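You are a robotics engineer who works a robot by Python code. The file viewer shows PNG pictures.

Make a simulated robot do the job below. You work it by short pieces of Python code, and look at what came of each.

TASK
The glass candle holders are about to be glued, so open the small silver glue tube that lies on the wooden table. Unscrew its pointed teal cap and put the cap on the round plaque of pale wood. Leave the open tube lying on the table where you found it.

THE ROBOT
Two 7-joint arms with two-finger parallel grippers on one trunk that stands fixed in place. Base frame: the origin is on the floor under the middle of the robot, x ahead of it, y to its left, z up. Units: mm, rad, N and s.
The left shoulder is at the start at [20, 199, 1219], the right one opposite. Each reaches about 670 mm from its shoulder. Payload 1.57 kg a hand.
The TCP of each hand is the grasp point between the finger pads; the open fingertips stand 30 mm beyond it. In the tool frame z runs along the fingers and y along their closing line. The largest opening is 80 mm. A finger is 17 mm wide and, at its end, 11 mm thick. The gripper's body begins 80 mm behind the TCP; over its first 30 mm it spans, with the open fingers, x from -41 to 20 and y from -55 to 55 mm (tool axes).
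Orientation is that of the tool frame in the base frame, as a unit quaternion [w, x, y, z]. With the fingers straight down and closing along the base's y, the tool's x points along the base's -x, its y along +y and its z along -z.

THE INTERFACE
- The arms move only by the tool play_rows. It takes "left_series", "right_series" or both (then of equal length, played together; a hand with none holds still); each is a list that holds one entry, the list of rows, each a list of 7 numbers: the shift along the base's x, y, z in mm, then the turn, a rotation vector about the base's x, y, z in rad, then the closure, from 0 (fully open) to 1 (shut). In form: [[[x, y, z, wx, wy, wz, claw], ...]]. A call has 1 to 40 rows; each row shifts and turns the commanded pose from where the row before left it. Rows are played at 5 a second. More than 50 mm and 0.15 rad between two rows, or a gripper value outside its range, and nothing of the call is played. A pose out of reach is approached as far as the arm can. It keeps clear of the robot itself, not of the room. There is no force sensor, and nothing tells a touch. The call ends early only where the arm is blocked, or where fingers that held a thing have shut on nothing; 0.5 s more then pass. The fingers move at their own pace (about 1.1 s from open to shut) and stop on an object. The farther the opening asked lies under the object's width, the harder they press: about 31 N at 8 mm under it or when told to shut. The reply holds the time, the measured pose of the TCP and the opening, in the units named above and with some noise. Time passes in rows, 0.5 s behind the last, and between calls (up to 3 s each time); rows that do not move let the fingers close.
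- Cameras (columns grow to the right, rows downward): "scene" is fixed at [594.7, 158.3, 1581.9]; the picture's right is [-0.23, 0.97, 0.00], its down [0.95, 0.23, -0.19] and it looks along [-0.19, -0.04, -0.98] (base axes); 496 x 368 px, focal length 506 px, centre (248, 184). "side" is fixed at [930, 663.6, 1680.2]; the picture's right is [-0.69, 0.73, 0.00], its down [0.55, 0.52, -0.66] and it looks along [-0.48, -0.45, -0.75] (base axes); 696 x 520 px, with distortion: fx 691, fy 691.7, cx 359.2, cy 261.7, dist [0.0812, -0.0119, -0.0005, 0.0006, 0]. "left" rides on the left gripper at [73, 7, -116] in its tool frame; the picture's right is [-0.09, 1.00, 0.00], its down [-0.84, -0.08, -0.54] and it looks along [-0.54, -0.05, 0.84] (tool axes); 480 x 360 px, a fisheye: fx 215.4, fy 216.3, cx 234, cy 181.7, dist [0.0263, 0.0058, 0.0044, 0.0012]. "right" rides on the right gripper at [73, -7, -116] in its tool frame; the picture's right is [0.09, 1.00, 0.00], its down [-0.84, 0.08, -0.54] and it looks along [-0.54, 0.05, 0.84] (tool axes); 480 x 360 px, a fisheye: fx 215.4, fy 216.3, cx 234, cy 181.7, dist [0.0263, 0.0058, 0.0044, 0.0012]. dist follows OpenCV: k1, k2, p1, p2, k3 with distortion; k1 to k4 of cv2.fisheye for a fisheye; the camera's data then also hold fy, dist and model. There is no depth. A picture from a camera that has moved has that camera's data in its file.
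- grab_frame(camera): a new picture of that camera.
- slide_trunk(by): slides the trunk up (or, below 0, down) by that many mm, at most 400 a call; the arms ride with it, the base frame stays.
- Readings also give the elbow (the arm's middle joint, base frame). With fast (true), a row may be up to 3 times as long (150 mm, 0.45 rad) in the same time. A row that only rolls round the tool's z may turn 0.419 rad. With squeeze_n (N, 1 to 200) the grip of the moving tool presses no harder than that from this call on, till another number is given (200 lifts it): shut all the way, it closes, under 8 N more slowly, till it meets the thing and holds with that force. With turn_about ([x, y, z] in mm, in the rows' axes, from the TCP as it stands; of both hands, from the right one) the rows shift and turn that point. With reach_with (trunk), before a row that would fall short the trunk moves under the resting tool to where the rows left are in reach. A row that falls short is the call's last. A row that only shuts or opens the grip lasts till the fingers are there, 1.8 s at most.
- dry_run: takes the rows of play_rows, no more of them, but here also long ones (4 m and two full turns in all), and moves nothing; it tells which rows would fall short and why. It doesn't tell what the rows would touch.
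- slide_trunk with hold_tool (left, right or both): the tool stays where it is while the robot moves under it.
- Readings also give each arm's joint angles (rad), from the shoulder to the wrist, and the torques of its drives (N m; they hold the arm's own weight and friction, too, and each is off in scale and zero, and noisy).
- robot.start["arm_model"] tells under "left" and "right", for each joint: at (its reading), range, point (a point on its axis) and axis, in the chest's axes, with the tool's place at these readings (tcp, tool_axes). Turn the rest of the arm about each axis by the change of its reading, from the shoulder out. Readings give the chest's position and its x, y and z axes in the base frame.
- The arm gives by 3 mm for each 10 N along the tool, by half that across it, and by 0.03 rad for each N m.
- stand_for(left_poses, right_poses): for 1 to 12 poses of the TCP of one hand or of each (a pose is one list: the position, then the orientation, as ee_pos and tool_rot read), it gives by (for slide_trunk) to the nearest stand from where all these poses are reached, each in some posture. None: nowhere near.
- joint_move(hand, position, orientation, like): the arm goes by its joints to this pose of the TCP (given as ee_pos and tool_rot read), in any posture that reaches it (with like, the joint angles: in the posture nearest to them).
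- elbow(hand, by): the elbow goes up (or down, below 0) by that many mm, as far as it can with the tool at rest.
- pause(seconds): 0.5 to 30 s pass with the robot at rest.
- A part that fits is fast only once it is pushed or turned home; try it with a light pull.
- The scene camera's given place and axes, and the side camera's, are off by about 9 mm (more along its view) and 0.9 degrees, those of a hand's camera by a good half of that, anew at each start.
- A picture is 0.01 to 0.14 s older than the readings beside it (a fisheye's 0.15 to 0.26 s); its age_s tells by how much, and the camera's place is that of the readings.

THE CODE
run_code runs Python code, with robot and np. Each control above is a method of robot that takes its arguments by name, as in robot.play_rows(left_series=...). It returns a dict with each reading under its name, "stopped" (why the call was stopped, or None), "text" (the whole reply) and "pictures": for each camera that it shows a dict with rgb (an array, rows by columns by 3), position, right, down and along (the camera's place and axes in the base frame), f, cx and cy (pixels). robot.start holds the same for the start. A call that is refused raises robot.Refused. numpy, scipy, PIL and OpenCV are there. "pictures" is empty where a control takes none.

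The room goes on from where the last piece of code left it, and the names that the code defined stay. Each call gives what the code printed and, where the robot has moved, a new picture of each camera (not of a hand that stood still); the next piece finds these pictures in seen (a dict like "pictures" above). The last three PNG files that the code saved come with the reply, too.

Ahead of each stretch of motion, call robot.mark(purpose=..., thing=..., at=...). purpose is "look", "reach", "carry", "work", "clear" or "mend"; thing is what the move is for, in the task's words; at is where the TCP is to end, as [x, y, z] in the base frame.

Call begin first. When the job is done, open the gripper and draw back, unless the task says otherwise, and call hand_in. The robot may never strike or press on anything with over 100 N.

Request:
begin()

```text
The code runs in /workdir/runs/start0.
time_s: 0.0
left_ee_pos: [327.8, 264.7, 957.4]
left_tool_rot: [0.0, 0.001, 1.0, 0.0]
left_gripper_width: 79.7
left_joint angles: [0.714, 0.887, -0.627, 1.852, 1.127, -1.888, 0.646]
left_joint torques: [7.32, 3.71, 4.08, 1.12, 0.01, 0.08, -0.04]
left_elbow: [144.4, 376.0, 1107.4]
right_ee_pos: [349.4, 9.2, 1007.7]
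right_tool_rot: [0.0, 0.0, 1.0, 0.0]
right_gripper_width: 80.1
right_joint angles: [1.45, 0.086, -1.407, 1.377, -1.719, 1.696, -1.869]
right_joint torques: [8.6, -0.39, 3.94, 0.3, -0.04, 0.03, -0.05]
right_elbow: [258.1, -192.7, 1192.7]
trunk travel left (down, up): [-594.0, 646.0]
chest position: [-0.8, -0.1, 1218.3]
chest axes: [[1.0, 0.0, 0.0], [0.0, 1.0, 0.0], [0.0, 0.0, 1.0]]
at 0 s; pictures: scene, right, left, side
```

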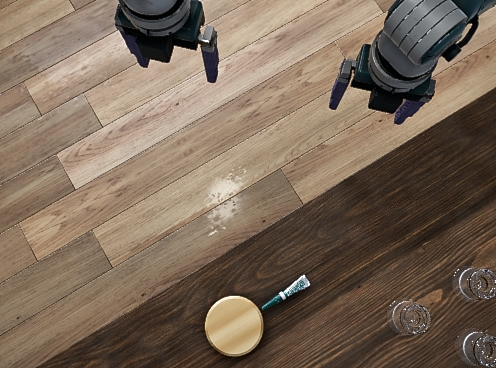

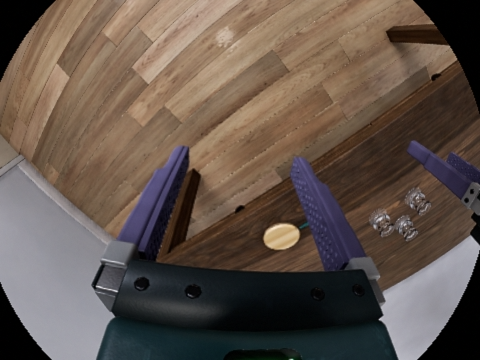

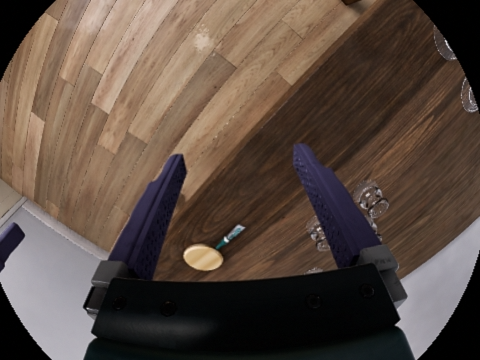

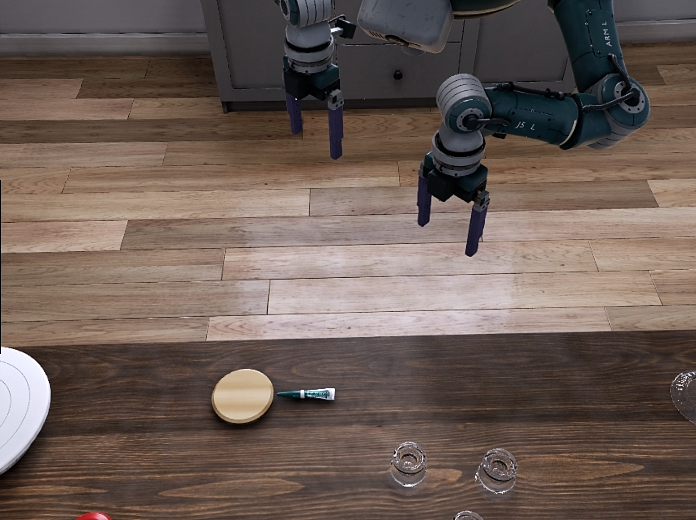

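```python
import cv2, json
from PIL import Image
S=robot.start
for k,v in S.items():
    if k not in('pictures','text'): print(k,v)
P=S['pictures']
for c,p in P.items():
    print(c,{k:(v if k!='rgb' else v.shape) for k,v in p.items()})
def crop(p,x0,y0,x1,y1,s,name):
    im=Image.fromarray(p['rgb'][y0:y1,x0:x1]).resize(((x1-x0)*s,(y1-y0)*s),Image.BICUBIC); im.save(name)
crop(P['scene'],195,260,325,365,8,'a.png')
crop(P['side'],200,355,345,435,8,'b.png')
crop(P['left'],175,210,255,280,10,'c.png')
```

```text
stopped None
time_s 0.0
left_ee_pos [327.8, 264.7, 957.4]
left_tool_rot [0.0, 0.001, 1.0, 0.0]
left_gripper_width 79.7
left_joint angles [0.714, 0.887, -0.627, 1.852, 1.127, -1.888, 0.646]
left_joint torques [7.32, 3.71, 4.08, 1.12, 0.01, 0.08, -0.04]
left_elbow [144.4, 376.0, 1107.4]
right_ee_pos [349.4, 9.2, 1007.7]
right_tool_rot [0.0, 0.0, 1.0, 0.0]
right_gripper_width 80.1
right_joint angles [1.45, 0.086, -1.407, 1.377, -1.719, 1.696, -1.869]
right_joint torques [8.6, -0.39, 3.94, 0.3, -0.04, 0.03, -0.05]
right_elbow [258.1, -192.7, 1192.7]
trunk travel left (down, up) [-594.0, 646.0]
chest position [-0.8, -0.1, 1218.3]
chest axes [[1.0, 0.0, 0.0], [0.0, 1.0, 0.0], [0.0, 0.0, 1.0]]
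arm_model {'left': {'at': [0.71332, 0.8861, -0.62605, 1.85214, 1.12748, -1.8888, 0.64507], 'range': [[-1.15192, 2.96706], [-0.40143, 2.56563], [-2.56563, 2.56563], [0.03491, 2.51327], [-2.86234, 2.86234], [-2.00713, 2.00713], [-3.00197, 3.00197]], 'point': [[20.0, 137.8, 0.0], [20.0, 198.9, 0.0], [49.7, 254.5, -34.3], [142.8, 374.5, -109.5], [213.5, 351.0, -98.1], [327.5, 265.2, -51.2], [327.5, 265.2, -106.2]], 'axis': [[0.0, -1.0, 0.0], [0.7562, 0.0, 0.6544], [-0.4138, -0.7746, 0.4782], [-0.0323, -0.5125, -0.8581], [-0.7591, 0.5711, -0.3125], [-0.6012, -0.7991, 0.0], [0.0001, 0.0, 1.0]], 'slides': [False, False, False, False, False, False, False], 'tcp': [327.4, 265.2, -261.2], 'tool_axes': [[-1.0, -0.0001, 0.0001], [-0.0001, 1.0, 0.0], [-0.0001, 0.0, -1.0]]}, 'right': {'at': [1.45002, 0.08587, -1.40656, 1.37706, -1.7195, 1.69716, -1.86977], 'range': [[-1.15192, 2.96706], [-0.40143, 2.56563], [-2.56563, 2.56563], [0.03491, 2.51327], [-2.86234, 2.86234], [-2.00713, 2.00713], [-3.00197, 3.00197]], 'point': [[20.0, -137.8, 0.0], [20.0, -198.9, 0.0], [91.0, -205.1, -8.6], [259.3, -193.7, -24.7], [304.9, -133.9, -19.7], [348.7, 8.4, -0.7], [348.7, 8.4, -55.7]], 'axis': [[0.0, -1.0, 0.0], [-0.1205, 0.0, -0.9927], [0.9891, -0.0858, -0.12], [0.1049, -0.1629, 0.9811], [0.2923, 0.948, 0.1261], [-0.9556, 0.2947, 0.0], [0.0, 0.0001, -1.0]], 'slides': [False, False, False, False, False, False, False], 'tcp': [348.7, 8.4, -210.7], 'tool_axes': [[-1.0, 0.0001, 0.0], [0.0001, 1.0, 0.0001], [0.0, 0.0001, -1.0]]}}
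scene {'position': array([ 594.7,  158.3, 1581.9]), 'right': array([-0.2305,  0.9731,  0.    ]), 'down': array([ 0.9548,  0.2261, -0.1929]), 'along': array([-0.1877, -0.0445, -0.9812]), 'f': 505.5, 'cx': 248.0, 'cy': 184.0, 'age_s': 0.045, 'rgb': (368, 496, 3)}
right {'position': array([ 277.2,    2.2, 1124. ]), 'right': array([-0.0915,  0.9958,  0.0013]), 'down': array([0.8373, 0.0763, 0.5413]), 'along': array([ 0.539 ,  0.0507, -0.8408]), 'f': 215.4, 'cx': 234.0, 'cy': 181.7, 'fy': 216.3, 'dist': array([0.0263, 0.0058, 0.0044, 0.0012]), 'model': 'fisheye', 'age_s': 0.254, 'rgb': (360, 480, 3)}
left {'position': array([ 254.5,  271.7, 1073.7]), 'right': array([ 0.0912,  0.9959, -0.0018]), 'down': array([ 0.8367, -0.0756,  0.5424]), 'along': array([ 0.54  , -0.0509, -0.8401]), 'f': 215.4, 'cx': 234.0, 'cy': 181.7, 'fy': 216.3, 'dist': array([0.0263, 0.0058, 0.0044, 0.0012]), 'model': 'fisheye', 'age_s': 0.199, 'rgb': (360, 480, 3)}
side {'position': array([ 930. ,  663.6, 1680.2]), 'right': array([-0.6865,  0.7271,  0.    ]), 'down': array([ 0.5463,  0.5158, -0.6599]), 'along': array([-0.4799, -0.453 , -0.7513]), 'f': 691.0, 'cx': 359.2, 'cy': 261.7, 'fy': 691.7, 'dist': array([ 0.0812, -0.0119, -0.0005,  0.0006,  0.    ]), 'model': 'radial', 'age_s': 0.088, 'rgb': (520, 696, 3)}
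at 0 s; pictures: a.png, b.png, c.png
```

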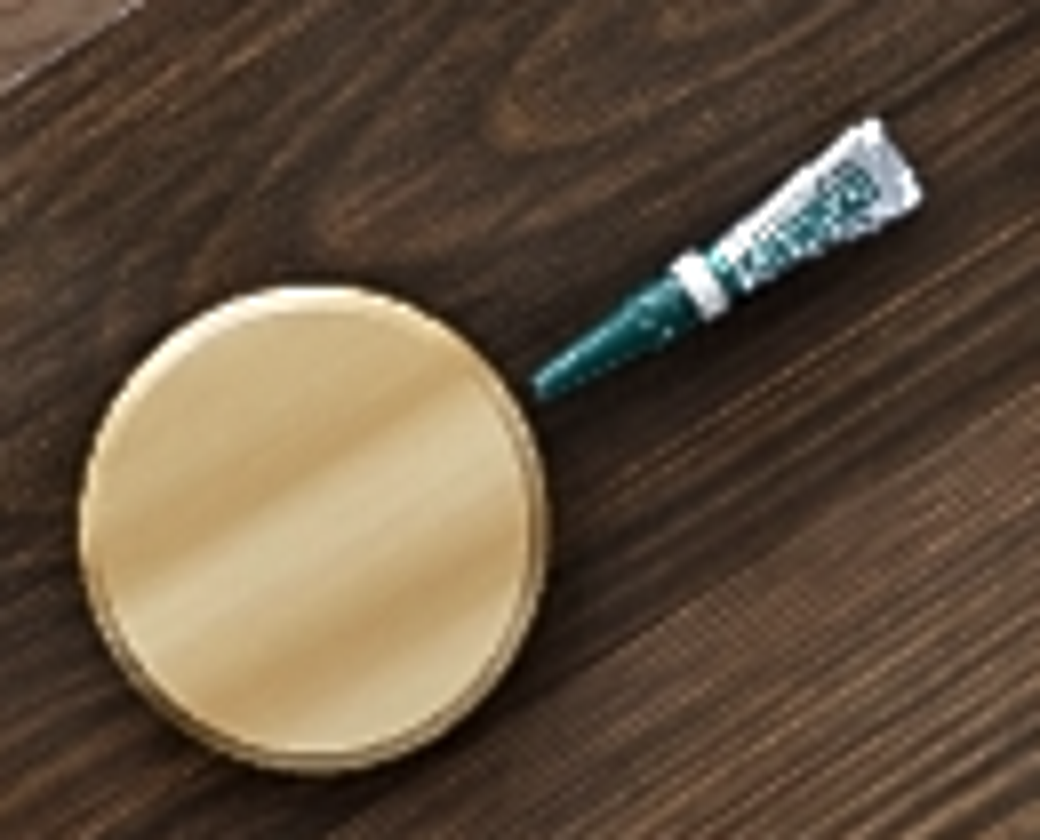

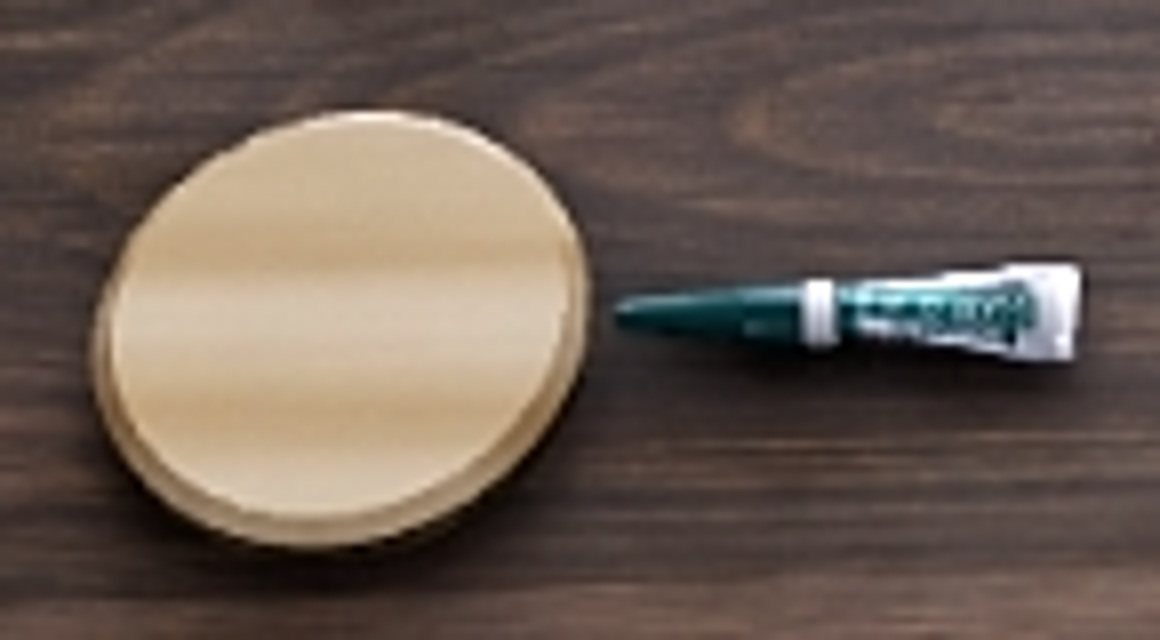

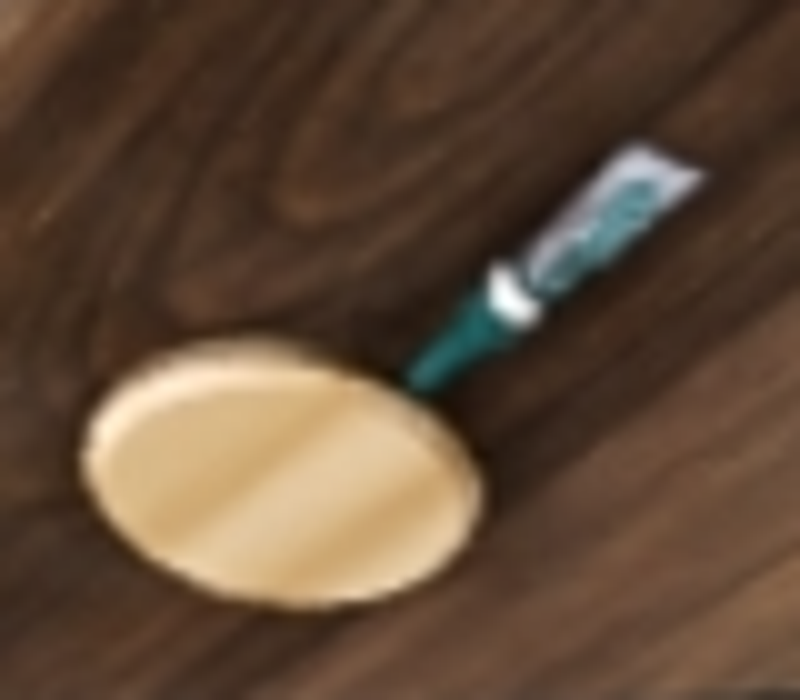

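```python
from scipy.spatial.transform import Rotation as Rot
from scipy.optimize import least_squares
np.set_printoptions(precision=3,suppress=True,linewidth=150)
def K(p): return np.array([[p['f'],0,p['cx']],[0,p.get('fy',p['f']),p['cy']],[0,0,1.]])
def Rm(p):
    M=np.array([p['right'],p['down'],p['along']]).T
    u,s,v=np.linalg.svd(M); return u@v
def ray(p,uv):
    uv=np.array(uv,float).reshape(1,1,2)
    m=p.get('model')
    if m=='fisheye': n=cv2.fisheye.undistortPoints(uv,K(p),np.array(p['dist'])).ravel()
    elif m=='radial': n=cv2.undistortPoints(uv,K(p),np.array(p['dist'])).ravel()
    else: n=(uv.ravel()-[p['cx'],p['cy']])/p['f']
    d=Rm(p)@np.array([n[0],n[1],1]); return np.array(p['position'],float),d/np.linalg.norm(d)
def proj(p,X):
    X=np.atleast_2d(np.array(X,float)); c=(X-p['position'])@Rm(p); m=p.get('model')
    if m=='fisheye':
        r=np.hypot(c[:,0],c[:,1]); th=np.arctan2(r,c[:,2]); k=p['dist']
        td=th*(1+k[0]*th**2+k[1]*th**4+k[2]*th**6+k[3]*th**8)
        o=np.c_[p['f']*td*c[:,0]/r+p['cx'],p['fy']*td*c[:,1]/r+p['cy']]
    elif m=='radial': o=cv2.projectPoints(c.reshape(-1,1,3),np.zeros(3),np.zeros(3),K(p),np.array(p['dist']))[0].reshape(-1,2)
    else: o=c[:,:2]/c[:,2:]*p['f']+[p['cx'],p['cy']]
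    return o
def tri(obs):
    A=np.zeros((3,3));b=np.zeros(3);rs=[ray(p,uv) for p,uv in obs]
    for o,d in rs:
        M=np.eye(3)-np.outer(d,d);A+=M;b+=M@o
    X=np.linalg.solve(A,b)
    return X,[float(round(np.linalg.norm(np.cross(X-o,d)),1)) for o,d in rs]
def onz(p,uv,z):
    o,d=ray(p,uv); return o+d*(z-o[2])/d[2]
def cc(x0,y0,s,u,v): return (x0+u/s-0.5,y0+v/s-0.5)
A=lambda u,v:cc(195,260,8,u,v);B=lambda u,v:cc(200,355,8,u,v);C=lambda u,v:cc(175,210,10,u,v)
pts={'tip':[A(533,388),B(612,314),C(408,388)],'ring':[A(700,285),B(820,314),C(511,296)],'c1':[A(874,115),B(1082,263),C(641,141)],'c2':[A(926,198),B(1075,361),C(709,174)],'plq':[A(310,525),B(340,318),C(286,487)]}
for k,v in pts.items():
    ob=list(zip([P['scene'],P['side'],P['left']],v))
    print(k,tri(ob),tri(ob[:2]),tri([ob[0],ob[2]]),tri(ob[1:]))
crop(P['right'],250,205,320,265,10,'c.png')
crop(P['scene'],100,0,496,140,3,'a.png')
crop(P['side'],260,30,520,270,4,'b.png')
```

```text
tip (array([625.152, 193.817, 760.581]), [6.8, 6.6, 2.6]) (array([622.877, 190.864, 749.131]), [5.6, 5.6]) (array([627.974, 190.949, 760.321]), [3.8, 3.8]) (array([623.198, 198.295, 763.71 ]), [2.9, 2.9])
ring (array([597.901, 221.219, 758.797]), [6.5, 7.1, 2.4]) (array([595.36 , 219.197, 747.587]), [5.8, 5.8]) (array([600.714, 218.173, 758.712]), [3.1, 3.1]) (array([595.931, 225.2  , 761.882]), [3.6, 3.6])
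c1 (array([556.396, 249.955, 756.964]), [8.5, 6.9, 3.4]) (array([553.382, 246.947, 746.098]), [6.8, 6.8]) (array([560.174, 247.392, 754.623]), [5.2, 5.2]) (array([553.985, 254.866, 761.178]), [2.1, 2.1])
c2 (array([570.409, 263.151, 753.853]), [7.6, 6.0, 3.2]) (array([567.814, 260.458, 743.808]), [5.9, 5.9]) (array([573.566, 260.958, 752.151]), [4.8, 4.8]) (array([568.383, 267.494, 757.526]), [1.8, 1.8])
plq (array([660.753, 157.719, 760.693]), [7.4, 6.0, 3.3]) (array([658.9  , 153.711, 749.666]), [5.6, 5.6]) (array([663.943, 155.01 , 759.772]), [4.6, 4.6]) (array([658.604, 162.841, 763.904]), [1.8, 1.8])
at 0 s; pictures: c.png, a.png, b.png
```

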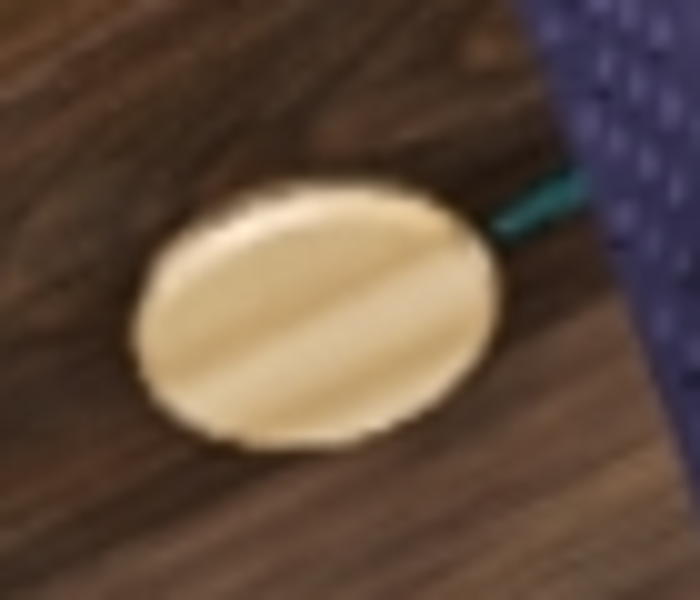

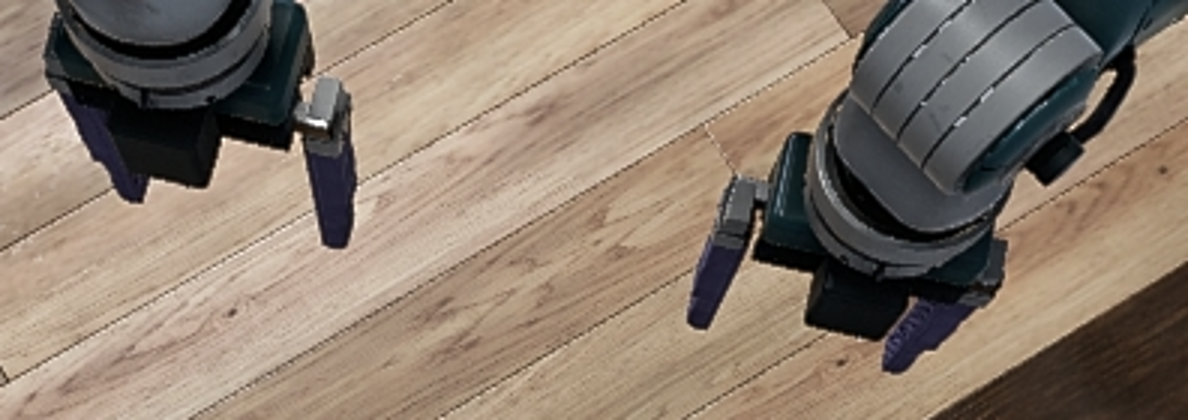

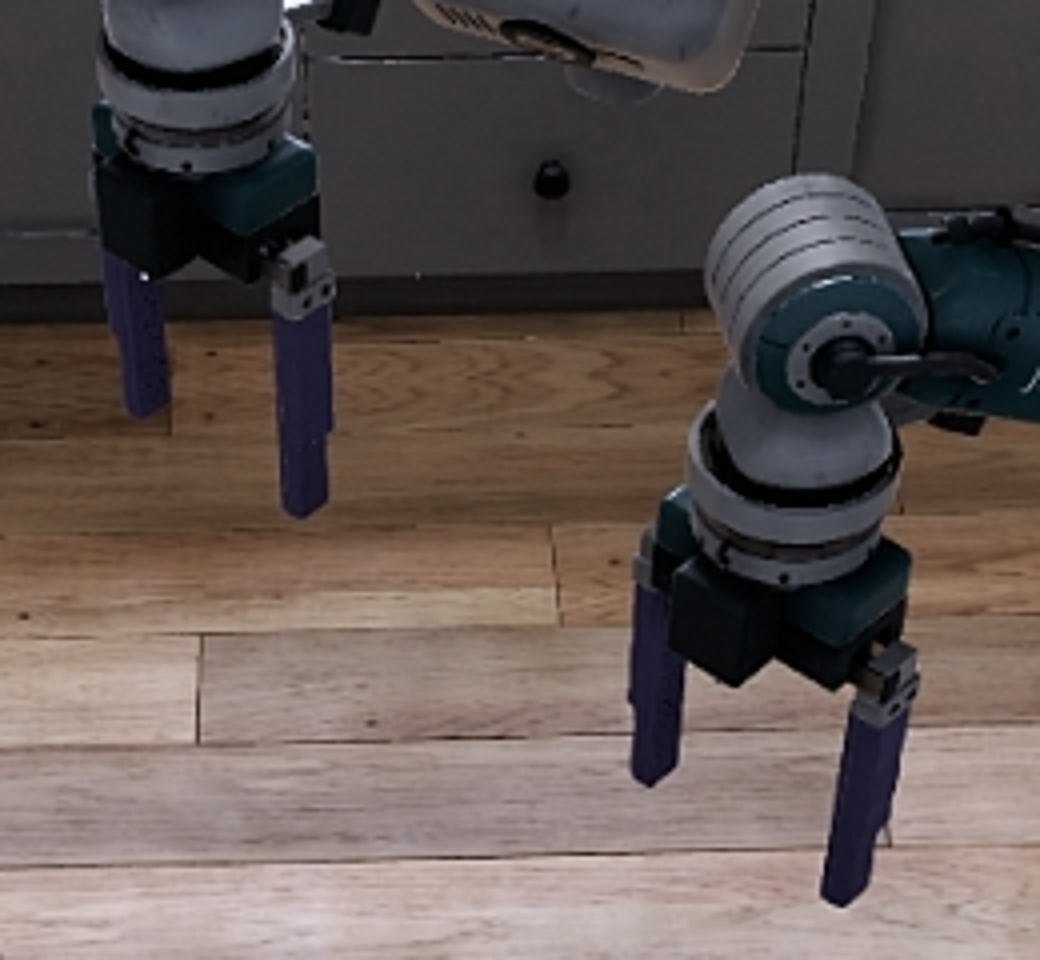

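```python
def avg(cam,n=6):
    ims=[];ps=[]
    for i in range(n):
        r=robot.grab_frame(camera=cam); p=r['pictures'][cam]; ims.append(p['rgb'].astype(float)); ps.append(p)
    q=dict(ps[-1]); q['rgb']=np.clip(np.mean(ims,0)+.5,0,255).astype(np.uint8)
    for k in('position','right','down','along'): q[k]=np.mean([p[k] for p in ps],0)
    return q,r
P0={}
for c in P: P0[c],r=avg(c,3)
print(r['text'])
def ortho(p,z,x0,x1,y0,y1,res):
    xs=np.arange(x0,x1,res);ys=np.arange(y0,y1,res)
    X,Y=np.meshgrid(xs,ys,indexing='ij')
    uv=proj(p,np.c_[X.ravel(),Y.ravel(),np.full(X.size,z)]).reshape(*X.shape,2).astype(np.float32)
    return cv2.remap(p['rgb'],uv[...,0],uv[...,1],cv2.INTER_CUBIC)
ims=[ortho(P0[c],0,-500,900,-700,700,2.5) for c in('scene','side','left','right')]
Image.fromarray(np.vstack([np.hstack(ims[:2]),np.hstack(ims[2:])])).save('a.png')
ims=[ortho(P0[c],750,150,850,0,700,1.2) for c in('scene','side','left','right')]
Image.fromarray(np.vstack([np.hstack(ims[:2]),np.hstack(ims[2:])])).save('b.png')
for uv in[(0,347),(300,339),(690,330)]: print(onz(P0['side'],uv,750))
for uv in[(40,366),(250,236),(495,90)]: print(onz(P0['scene'],uv,750))
for a,b in[((412,316),(409,456)),((478,282),(499,462))]: print(tri([(P0['scene'],a),(P0['side'],b)]))
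AM=S['arm_model']
def fk(h,q,full=False):
    m=AM[h];R=np.eye(3);t=np.zeros(3);pts=[]
    for i in range(7):
        a=np.array(m['axis'][i]);a/=np.linalg.norm(a);p=np.array(m['point'][i])
        pts.append(R@p+t)
        Ri=Rot.from_rotvec(a*(q[i]-m['at'][i])).as_matrix()
        t=R@(p-Ri@p)+t;R=R@Ri
    out=(R@np.array(m['tcp'])+t,R@np.array(m['tool_axes']).T)
    return out+(np.array(pts),) if full else out
for q4 in[0.035,.1,.2,.3,.4,.5,.6,.7,.8,1]:
    q=list(AM['left']['at']);q[3]=q4;pp=fk('left',q,1)[2];print(q4,np.linalg.norm(pp[5]-pp[1]))
```

```text
taken
[ 858.335 -188.172  750.   ]
[523.909 147.556 750.   ]
[ 75.034 593.672 750.   ]
[ 793.354 -129.484  750.   ]
[519.577 143.865 750.   ]
[174.184 500.56  750.   ]
(array([578.655, 415.803, 791.07 ]), [7.2, 7.2])
(array([503.106, 508.275, 789.821]), [9.6, 9.6])
0.035 460.8970859055559
0.1 462.0955615153458
0.2 462.98758785549137
0.3 462.7241840310519
0.4 461.3060114912585
0.5 458.73663161601087
0.6 455.02249727907235
0.7 450.17293758969237
0.8 444.200135900478
1 428.9476331777377
at 0 s; pictures: a.png, b.png
```

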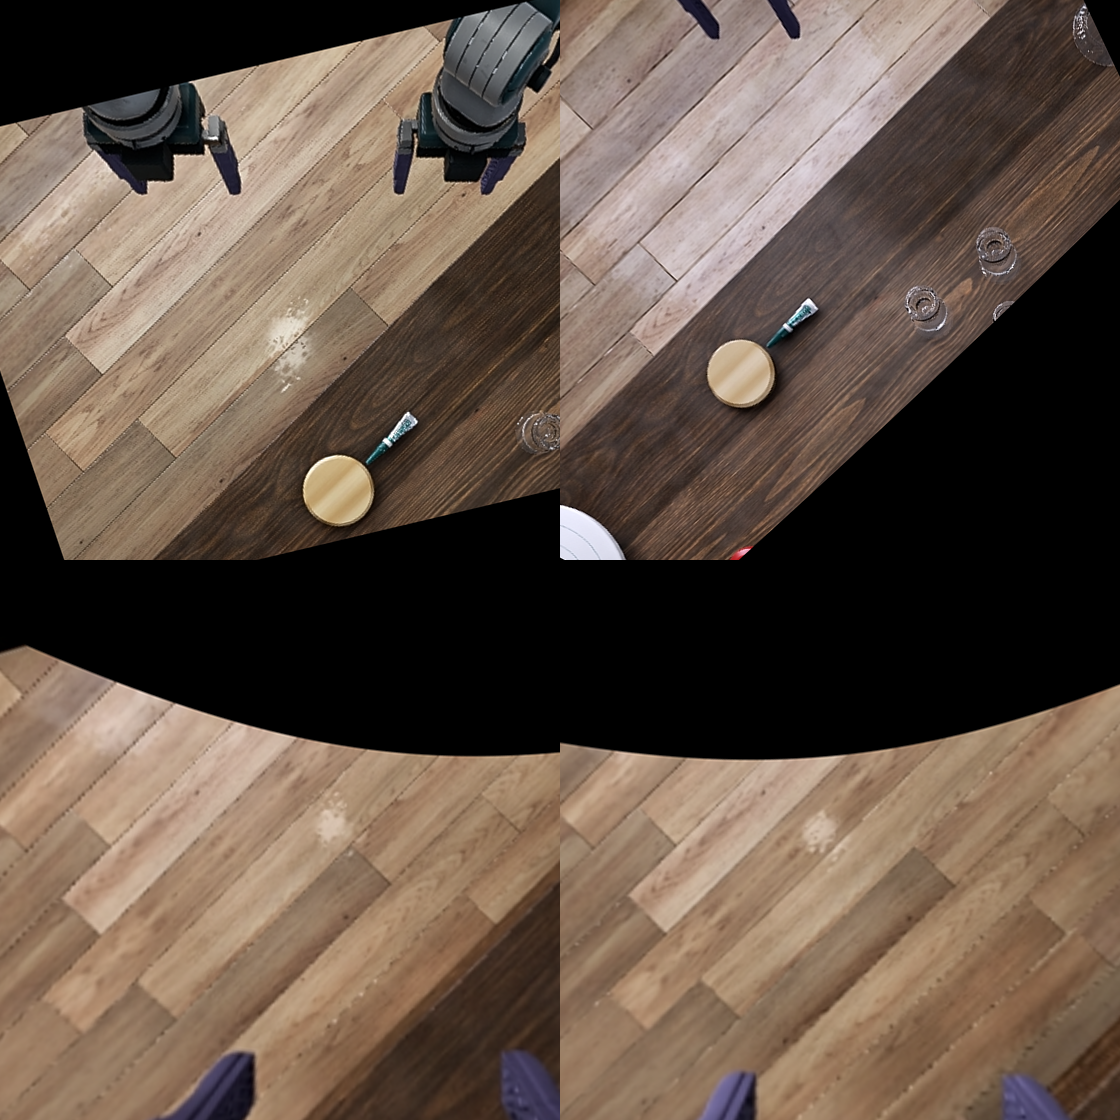

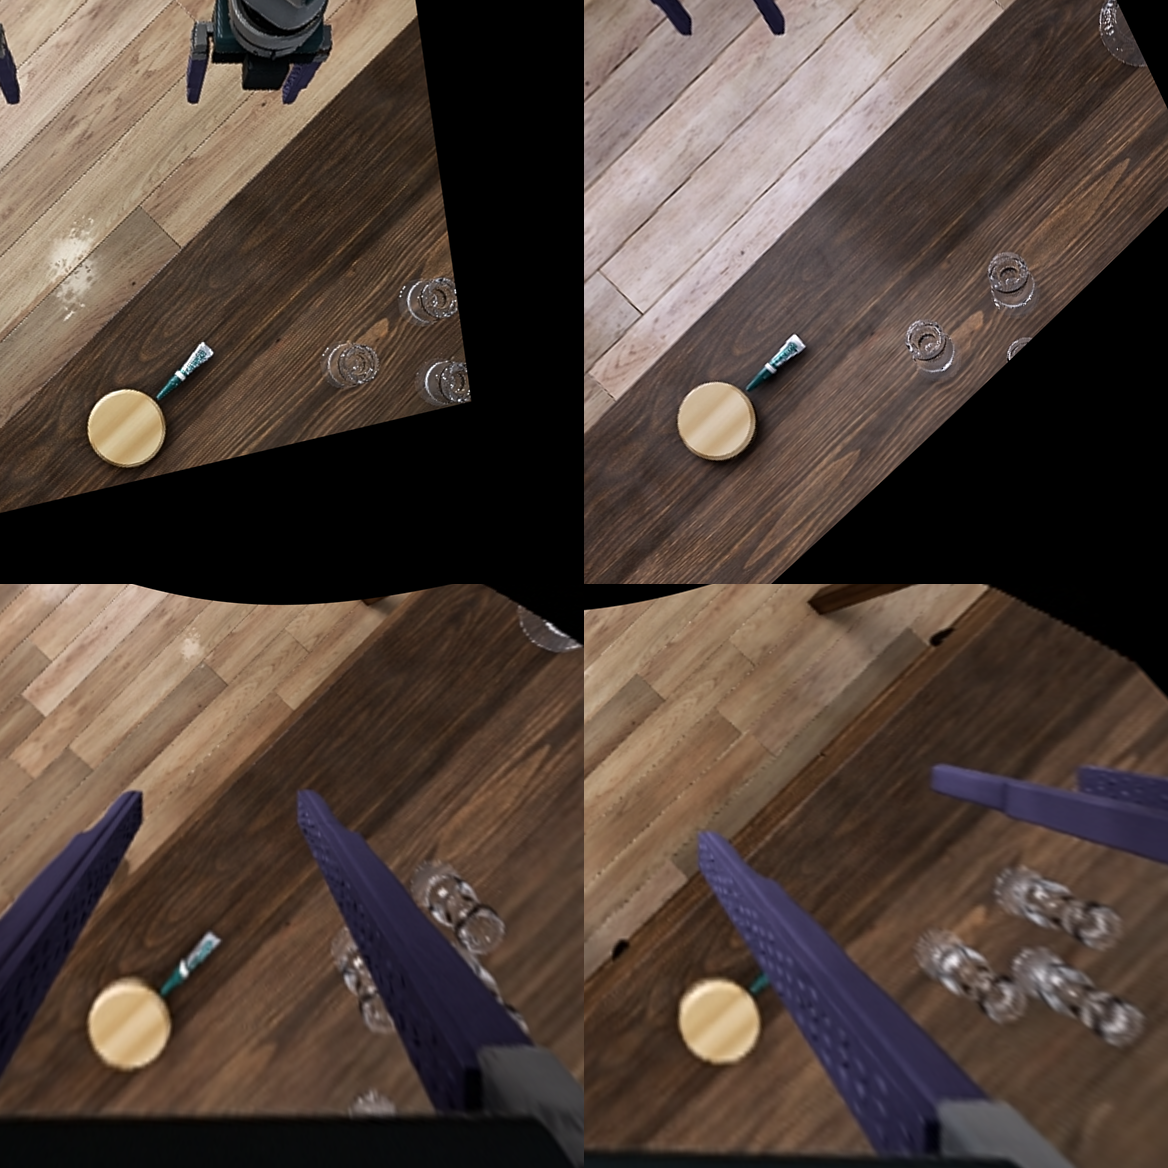

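```python
CAMS=['scene','side','left','right']
corr={c:np.zeros(6) for c in CAMS}; H=750.
def app(p,d):
    q=dict(p);R=Rm(p);R2=R@Rot.from_rotvec(d[3:]).as_matrix()
    q['position']=p['position']+R@d[:3];q['right'],q['down'],q['along']=R2.T;return q
V=[dict(cam=c,p=P0[c],e=np.zeros(6)) for c in CAMS]
def cv(v): return app(v['p'],corr[v['cam']]+v['e'])
def vmask(v):
    im=cv2.GaussianBlur(v['p']['rgb'],(0,0),1.2).astype(int)
    m=(im[...,0]>im[...,2]+(2 if v['cam']!='side' else -2))&(im[...,0]>im[...,1])&(im.sum(2)>45)
    m[:2]=0;m[-2:]=0;m[:,:2]=0;m[:,-2:]=0
    return cv2.erode(m.astype(np.uint8)*255,np.ones((5,5)))
def prep(v,plane,box,res):
    p=cv(v);z=H if plane else 0
    g=np.log(ortho(p,z,*box,res).astype(np.float32).mean(2)+8)
    m=ortho(dict(p,rgb=vmask(v)),z,*box,res)>250
    X,Y=np.meshgrid(np.arange(box[0],box[1],res),np.arange(box[2],box[3],res),indexing='ij')
    if plane:
        m&=(X+Y>685)&(np.hypot(X-661,Y-157)>62)&(np.hypot(X-610,Y-208)>24)&(np.hypot(X-578,Y-242)>32)
        for gx,gy in[(580,418),(505,510),(605,525)]: m&=np.hypot(X-gx,Y-gy)>55
    else:
        o=p['position'];t=(H-o[2])/(0-o[2]);m&=(o[0]+t*(X-o[0])+o[1]+t*(Y-o[1])<655)&(X+Y<900)
    mf=m.astype(np.float32)
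    g=cv2.GaussianBlur(g*mf,(0,0),1.2)/(cv2.GaussianBlur(mf,(0,0),1.2)+1e-6)-cv2.GaussianBlur(g*mf,(0,0),6)/(cv2.GaussianBlur(mf,(0,0),6)+1e-6)
    return (g*mf).astype(np.float32),m,p,z
def match(i,j,plane,box,res,hw=20,sr=12,th=.6,step=None):
    g1,m1,p1,z=prep(V[i],plane,box,res);g2,m2,p2,_=prep(V[j],plane,box,res);out=[]
    for a in range(hw+sr,g1.shape[0]-hw-sr-1,step or hw):
        for b in range(hw+sr,g1.shape[1]-hw-sr-1,step or hw):
            if m1[a-hw:a+hw+1,b-hw:b+hw+1].mean()<.93 or m2[a-hw:a+hw+1,b-hw:b+hw+1].mean()<.93: continue
            r=cv2.matchTemplate(g2[a-hw-sr:a+hw+sr+1,b-hw-sr:b+hw+sr+1],g1[a-hw:a+hw+1,b-hw:b+hw+1],cv2.TM_CCOEFF_NORMED)
            u,w=np.unravel_index(r.argmax(),r.shape)
            if r[u,w]<th or min(u,w)<1 or max(u,w)>2*sr-1: continue
            n=r[u-1:u+2,w-1:w+2].astype(float)
            gr=np.array([n[2,1]-n[0,1],n[1,2]-n[1,0]])/2;xy=(n[2,2]+n[0,0]-n[0,2]-n[2,0])/4
            Hh=-np.array([[n[2,1]+n[0,1]-2*n[1,1],xy],[xy,n[1,2]+n[1,0]-2*n[1,1]]])
            ev,E=np.linalg.eigh(Hh)
            if ev[0]<=1e-3: continue
            d=np.linalg.solve(Hh,gr)
            if abs(d).max()>1.2: continue
            X1=[box[0]+a*res,box[2]+b*res,z];X2=[X1[0]+(u-sr+d[0])*res,X1[1]+(w-sr+d[1])*res,z]
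            ev[0]=max(ev[0]-.12*ev[1],.01*ev[1])
            W=(np.sqrt(ev/(1.03-r[u,w]))[:,None]*E.T)*3/res
            out.append((i,j,plane,ray(p1,proj(p1,X1)[0])[1]@Rm(p1),ray(p2,proj(p2,X2)[0])[1]@Rm(p2),W))
    return out
def cvs(v,c,e):
    R=v.setdefault('R',Rm(v['p']));d=c+e
    return v['p']['position']+R@d[:3],R@Rot.from_rotvec(d[3:]).as_matrix()
KN=[] # known points: (view, X, uv, sigma px)
def ba(M,extra=None):
    global H
    I=np.array([m[0] for m in M]);J=np.array([m[1] for m in M]);PL=np.array([m[2] for m in M]);D1=np.array([m[3] for m in M]);D2=np.array([m[4] for m in M]);W=np.array([m[5] for m in M])
    sg=np.concatenate([[5,5,7,.009,.009,.009]]*2+[[3,3,4,.005,.005,.005]]*2)
    se=np.concatenate([[.3,.3,.3,.001,.001,.001] if v['cam'] in('left','right') else [.01]*3+[1e-5]*3 for v in V])
    def f(x,raw=False):
        c=(x[:24]*sg).reshape(4,6);h=750+x[24];e=(x[25:]*se).reshape(-1,6)
        ps=[cvs(v,c[CAMS.index(v['cam'])],e[k]) for k,v in enumerate(V)]
        O=np.array([p[0] for p in ps]);R=np.array([p[1] for p in ps])
        def hit(I,D):
            d=np.einsum('nij,nj->ni',R[I],D);return (O[I]+d*((PL*h-O[I,2])/d[:,2])[:,None])[:,:2]
        r=np.einsum('nij,nj->ni',W,hit(I,D1)-hit(J,D2))
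        kn=[(proj(app(V[k]['p'],c[CAMS.index(V[k]['cam'])]+e[k]),X)[0]-uv)/s for k,X,uv,s in KN]
        if raw: return r,kn
        n2=(r**2).sum(1,keepdims=True)+1e-12;r=r*np.sqrt(np.log1p(n2)/n2)
        return np.concatenate([r.ravel(),x[:24],x[25:]]+kn+([extra(c)] if extra else []))
    x0=np.concatenate([np.concatenate([corr[c] for c in CAMS])/sg,[H-750],np.concatenate([v['e'] for v in V])/se])
    s=least_squares(f,x0,max_nfev=40);x=s.x;cov=np.linalg.inv(s.jac.T@s.jac);sd=np.sqrt(np.diag(cov))
    for k,c in enumerate(CAMS):
        corr[c]=(x[:24]*sg)[6*k:6*k+6];print(c,corr[c]*[1,1,1,1e3,1e3,1e3],(sd[:24]*sg)[6*k:6*k+6]*[1,1,1,1e3,1e3,1e3])
    for k,v in enumerate(V): v['e']=(x[25:]*se)[6*k:6*k+6]
    H=750+x[24];r,kn=f(x,True);print('H',H,sd[24],'n',len(M),'med',np.median(np.linalg.norm(r,axis=1)),np.array(kn).round(1).tolist())
def allm():
    M=[]
    for i in range(4):
        for j in range(i+1,4):
            a=match(i,j,0,(-700,900,-900,900),3.,sr=14);b=match(i,j,1,(100,850,-100,750),1.5);print(i,j,len(a),len(b));M+=a+b
    return M
M0=allm();ba(M0);M0=allm();ba(M0)
for k,v in pts.items(): print(k,tri(list(zip([cv(V[0]),cv(V[1]),cv(V[2])],v))))
print(robot.grab_frame(camera='left').keys())
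```

```text
0 1 54 62
0 2 162 43
0 3 138 32
1 2 86 106
1 3 50 75
2 3 233 54
scene [ 8.123 -1.551 -8.271 -0.503 -5.572 -0.936] [1.96  2.006 2.919 0.597 0.786 2.688]
side [  2.481   0.812   0.459   0.424 -10.273   6.567] [2.69  1.952 3.401 0.649 1.831 2.057]
left [-0.927  0.45   8.843 -0.039 -5.555  6.209] [1.9   1.771 2.176 1.072 1.782 2.414]
right [-2.186 -1.788 -0.876 -1.213 -4.976 -7.667] [1.908 1.861 2.282 1.072 1.779 2.409]
H 749.8925541520532 1.3988022643205407 n 1095 med 0.5335460387409827 []
0 1 57 63
0 2 164 44
0 3 141 33
1 2 85 98
1 3 49 71
2 3 229 51
scene [ 7.917 -1.638 -8.663 -0.444 -5.358 -0.962] [1.94  1.995 2.915 0.526 0.732 2.689]
side [  2.387   0.815   0.125   0.484 -10.162   6.581] [2.685 1.918 3.389 0.557 1.83  2.059]
left [-0.897  0.443  8.797  0.141 -5.557  6.235] [1.899 1.769 2.174 1.055 1.769 2.419]
right [-2.142 -1.811 -0.921 -1.034 -4.93  -7.686] [1.905 1.86  2.277 1.056 1.767 2.415]
H 749.8493326655656 1.3938153259241262 n 1085 med 0.48118804377229635 []
tip (array([627.353, 191.149, 758.056]), [0.4, 0.3, 0.3])
ring (array([599.949, 218.741, 756.719]), [0.9, 0.7, 1.5])
c1 (array([558.33 , 247.625, 755.519]), [1.0, 0.2, 1.0])
c2 (array([572.417, 260.766, 752.349]), [0.3, 0.7, 0.6])
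plq (array([663.243, 154.703, 757.632]), [0.4, 0.8, 1.2])
dict_keys(['stopped', 'text', 'taken', 'pictures'])
at 0 s; pictures: none, as the robot has not moved
```

```python
def Rq(q): return Rot.from_quat([q[1],q[2],q[3],q[0]]).as_matrix()
def qR(R):
    q=Rot.from_matrix(R).as_quat();return [float(q[3]),float(q[0]),float(q[1]),float(q[2])]
def pose(r,h): return np.array(r[h+'_ee_pos']),Rq(r[h+'_tool_rot'])
def flines(T,R,w,z0=-50,hx=8.5):
    L=[]
    for s in(-1,1):
        c=[(-hx,w/2),(hx,w/2),(hx,w/2+11),(-hx,w/2+11)]
        L.append([T+R@[x,s*y,30] for x,y in c+c[:1]])
        for x,y in c: L.append([T+R@[x,s*y,z] for z in np.linspace(30,z0,8)])
    return L
def show(p,box,s,name=None,L=[],gam=1.,col=(0,255,0),L2=[]):
    x0,y0,x1,y1=box
    im=cv2.resize(p['rgb'][y0:y1,x0:x1],None,fx=s,fy=s,interpolation=cv2.INTER_CUBIC)
    im=np.ascontiguousarray((255*(im/255.)**gam).astype(np.uint8))
    for LL,cl in((L,col),(L2,(255,60,60))):
      for l in LL:
        uv=(proj(p,l)+.5-[x0,y0])*s-.5
        if len(uv)==1: cv2.circle(im,tuple(int(t) for t in uv[0].round()),3,cl,-1)
        else: cv2.polylines(im,[(uv*16).round().astype(np.int32)],False,cl,1,cv2.LINE_AA,4)
    if name: Image.fromarray(im).save(name)
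    return im
FL=flines(*pose(S,'left'),80)+flines(*pose(S,'right'),80)
a=show(cv(V[2]),(100,130,380,280),5,None,FL,.6);b=show(cv(V[3]),(100,130,380,280),5,None,FL,.6)
Image.fromarray(np.vstack([a,b])).save('a.png')
show(cv(V[3]),(395,125,480,215),10,'b.png',FL,.7)
show(cv(V[1]),(275,85,500,265),6,'c.png',FL,.6);
```

```text
at 0 s; pictures: a.png, b.png, c.png
```

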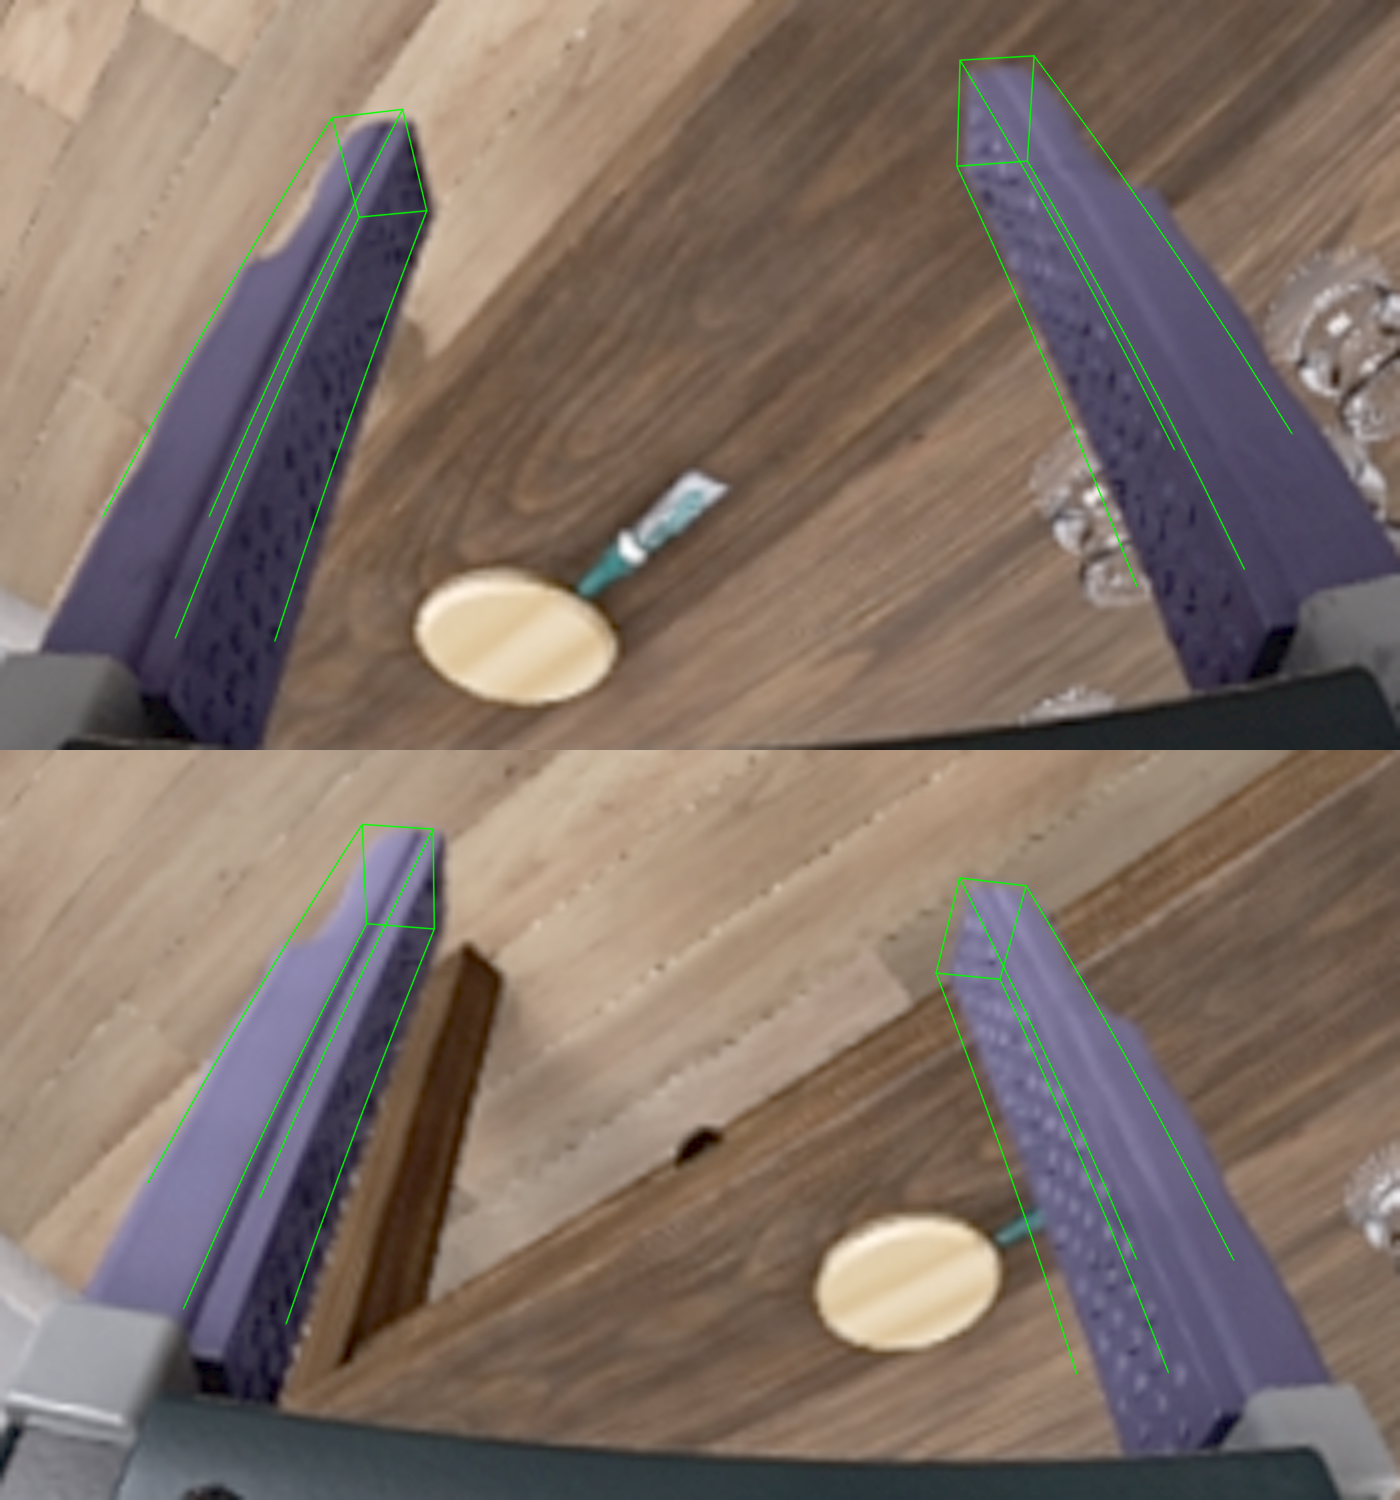

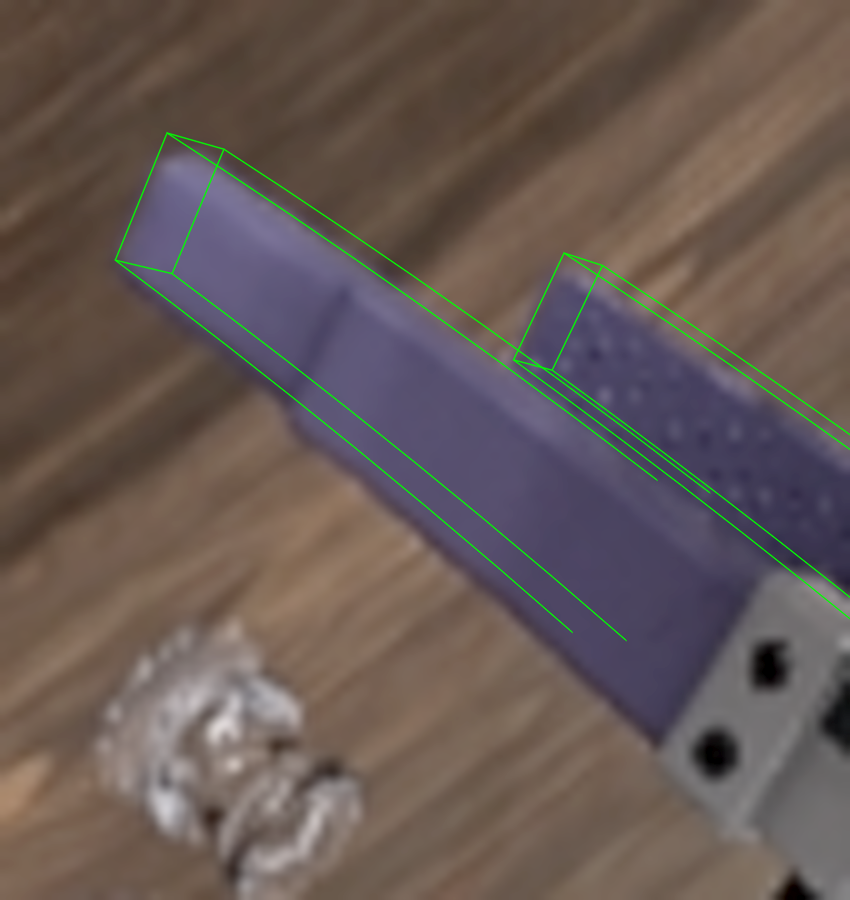

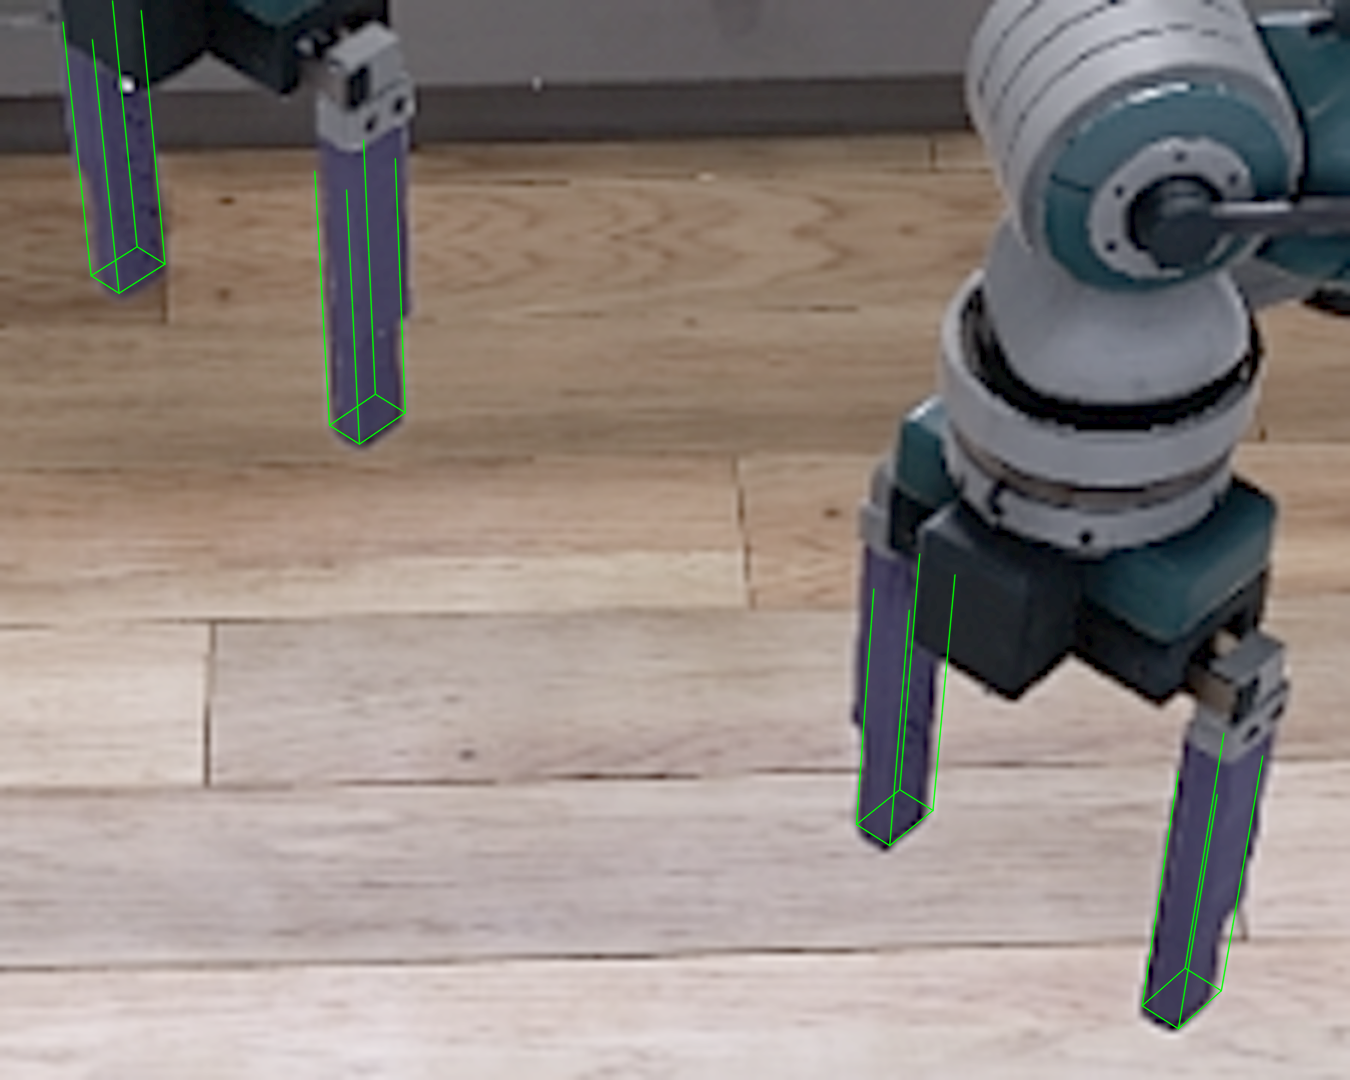

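```python
def padpts(r,h,w):
    T,R=pose(r,h);return [T+R@[x,s*w/2,30] for s in(-1,1) for x in(8.2,-8.2)]
KN=[]
for k,h,uvs in[(2,'left',[(412,117),(436,207),(964,68),(962,160)]),(3,'right',[(445,79),(445,172),(968,130),(948,218)])]:
    for X,uv in zip(padpts(S,h,80),uvs): KN.append((k,X,np.array(cc(100,130,5,*uv)),.6))
ba(M0)
for k,v in pts.items(): print(k,tri(list(zip([cv(V[0]),cv(V[1]),cv(V[2])],v))))
def ori(psi,al,roll=0):
    psi,al,roll=np.radians([psi,al,roll])
    z=np.array([np.cos(al)*np.cos(psi),np.cos(al)*np.sin(psi),-np.sin(al)]);x=np.array([np.sin(al)*np.cos(psi),np.sin(al)*np.sin(psi),np.cos(al)])
    return np.c_[x,np.cross(z,x),z]@Rot.from_rotvec([0,0,roll]).as_matrix()
def ease(n):
    t=(np.arange(n)+.5)/n;v=np.minimum(1,np.minimum(t,1-t)/.25);return np.r_[0,np.cumsum(v)/v.sum()]
def bez(Ps,s):
    Ps=[np.array(p,float) for p in Ps]
    while len(Ps)>1: Ps=[a*(1-s)+b*s for a,b in zip(Ps,Ps[1:])]
    return Ps[0]
def torows(poses,g):
    g=np.broadcast_to(g,len(poses)-1)
    return [[*map(float,b[0]-a[0]),*map(float,Rot.from_matrix(b[1]@a[1].T).as_rotvec()),float(c)] for a,b,c in zip(poses,poses[1:],g)]
def path(T0,R0,T1,R1,n,via=[]):
    rv=Rot.from_matrix(R1@R0.T).as_rotvec()
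    return [(bez([T0,*via,T1],s),Rot.from_rotvec(rv*s).as_matrix()@R0) for s in ease(n)]
def mx(rows):
    a=np.array(rows);return len(a),np.linalg.norm(a[:,:3],axis=1).max(),np.linalg.norm(a[:,3:6],axis=1).max()
RG=ori(-39,30)
T,R=pose(S,'left')
rows1=torows(path(T,R,np.array([490,270,870.]),RG,24),np.linspace(0.03,.58,24));print(mx(rows1))
print(robot.dry_run(left_series=[rows1])['text'])
for psi in(-36,-39,-41,-43,-45.5):
    Rg=ori(psi,30);Tg=np.array([600,218.7,757])-Rg@[-4,0,26]
    print(psi,Tg,np.linalg.norm((Tg-210*Rg[:,2]-[19,199,0])[:2]),robot.stand_for(left_poses=[[*Tg,*qR(Rg)]])['text'])
Rg=ori(29,20);print(robot.stand_for(right_poses=[[*(np.array([640,142,768])-Rg@[0,0,26]),*qR(Rg)]])['text'])
Rg=ori(-5,22);print(robot.stand_for(left_poses=[[*(np.array([655,155,768])-Rg@[0,0,26]),*qR(Rg)]])['text'])
```

```text
scene [  7.219  -2.253 -10.377  -0.426  -5.772  -3.007] [0.618 0.626 0.867 0.521 0.556 1.285]
side [  3.317  -0.512  -1.217   0.522 -11.541   5.016] [1.108 0.886 1.095 0.549 0.901 0.985]
left [-2.228  0.488  7.448  0.071 -4.522  4.546] [0.38  0.368 0.671 1.054 1.25  1.443]
right [-3.851 -1.341 -2.076 -0.987 -3.776 -9.36 ] [0.372 0.378 0.704 1.055 1.24  1.43 ]
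H 750.6094331477251 0.46916327669832447 n 1085 med 0.482070230035483 [[0.5, -1.9], [-0.1, 0.5], [0.6, -1.3], [0.1, 1.8], [0.0, -0.1], [0.2, 0.8], [-0.4, -0.5], [-1.4, 0.5]]
tip (array([627.221, 190.502, 758.828]), [0.4, 0.3, 0.3])
ring (array([599.725, 218.071, 757.486]), [0.9, 0.7, 1.4])
c1 (array([557.993, 246.906, 756.279]), [1.0, 0.2, 1.0])
c2 (array([572.07 , 260.093, 753.107]), [0.3, 0.7, 0.6])
plq (array([663.232, 154.085, 758.408]), [0.4, 0.8, 1.2])
(24, np.float64(10.24027542309012), np.float64(0.14204200105328765))
every row is in reach
-36 [583.402 230.759 773.464] 439.7040636060492 by: None
-39 [584.056 231.612 773.464] 448.5152190743122 by: None
-41 [584.516 232.16  773.464] 454.5936953177028 by: None
-43 [584.995 232.692 773.464] 460.81972244690354 by: None
-45.5 [585.62  233.334 773.464] 468.789472816203 by: None
by: None
by: -300.0
at 0 s; pictures: scene, side
```

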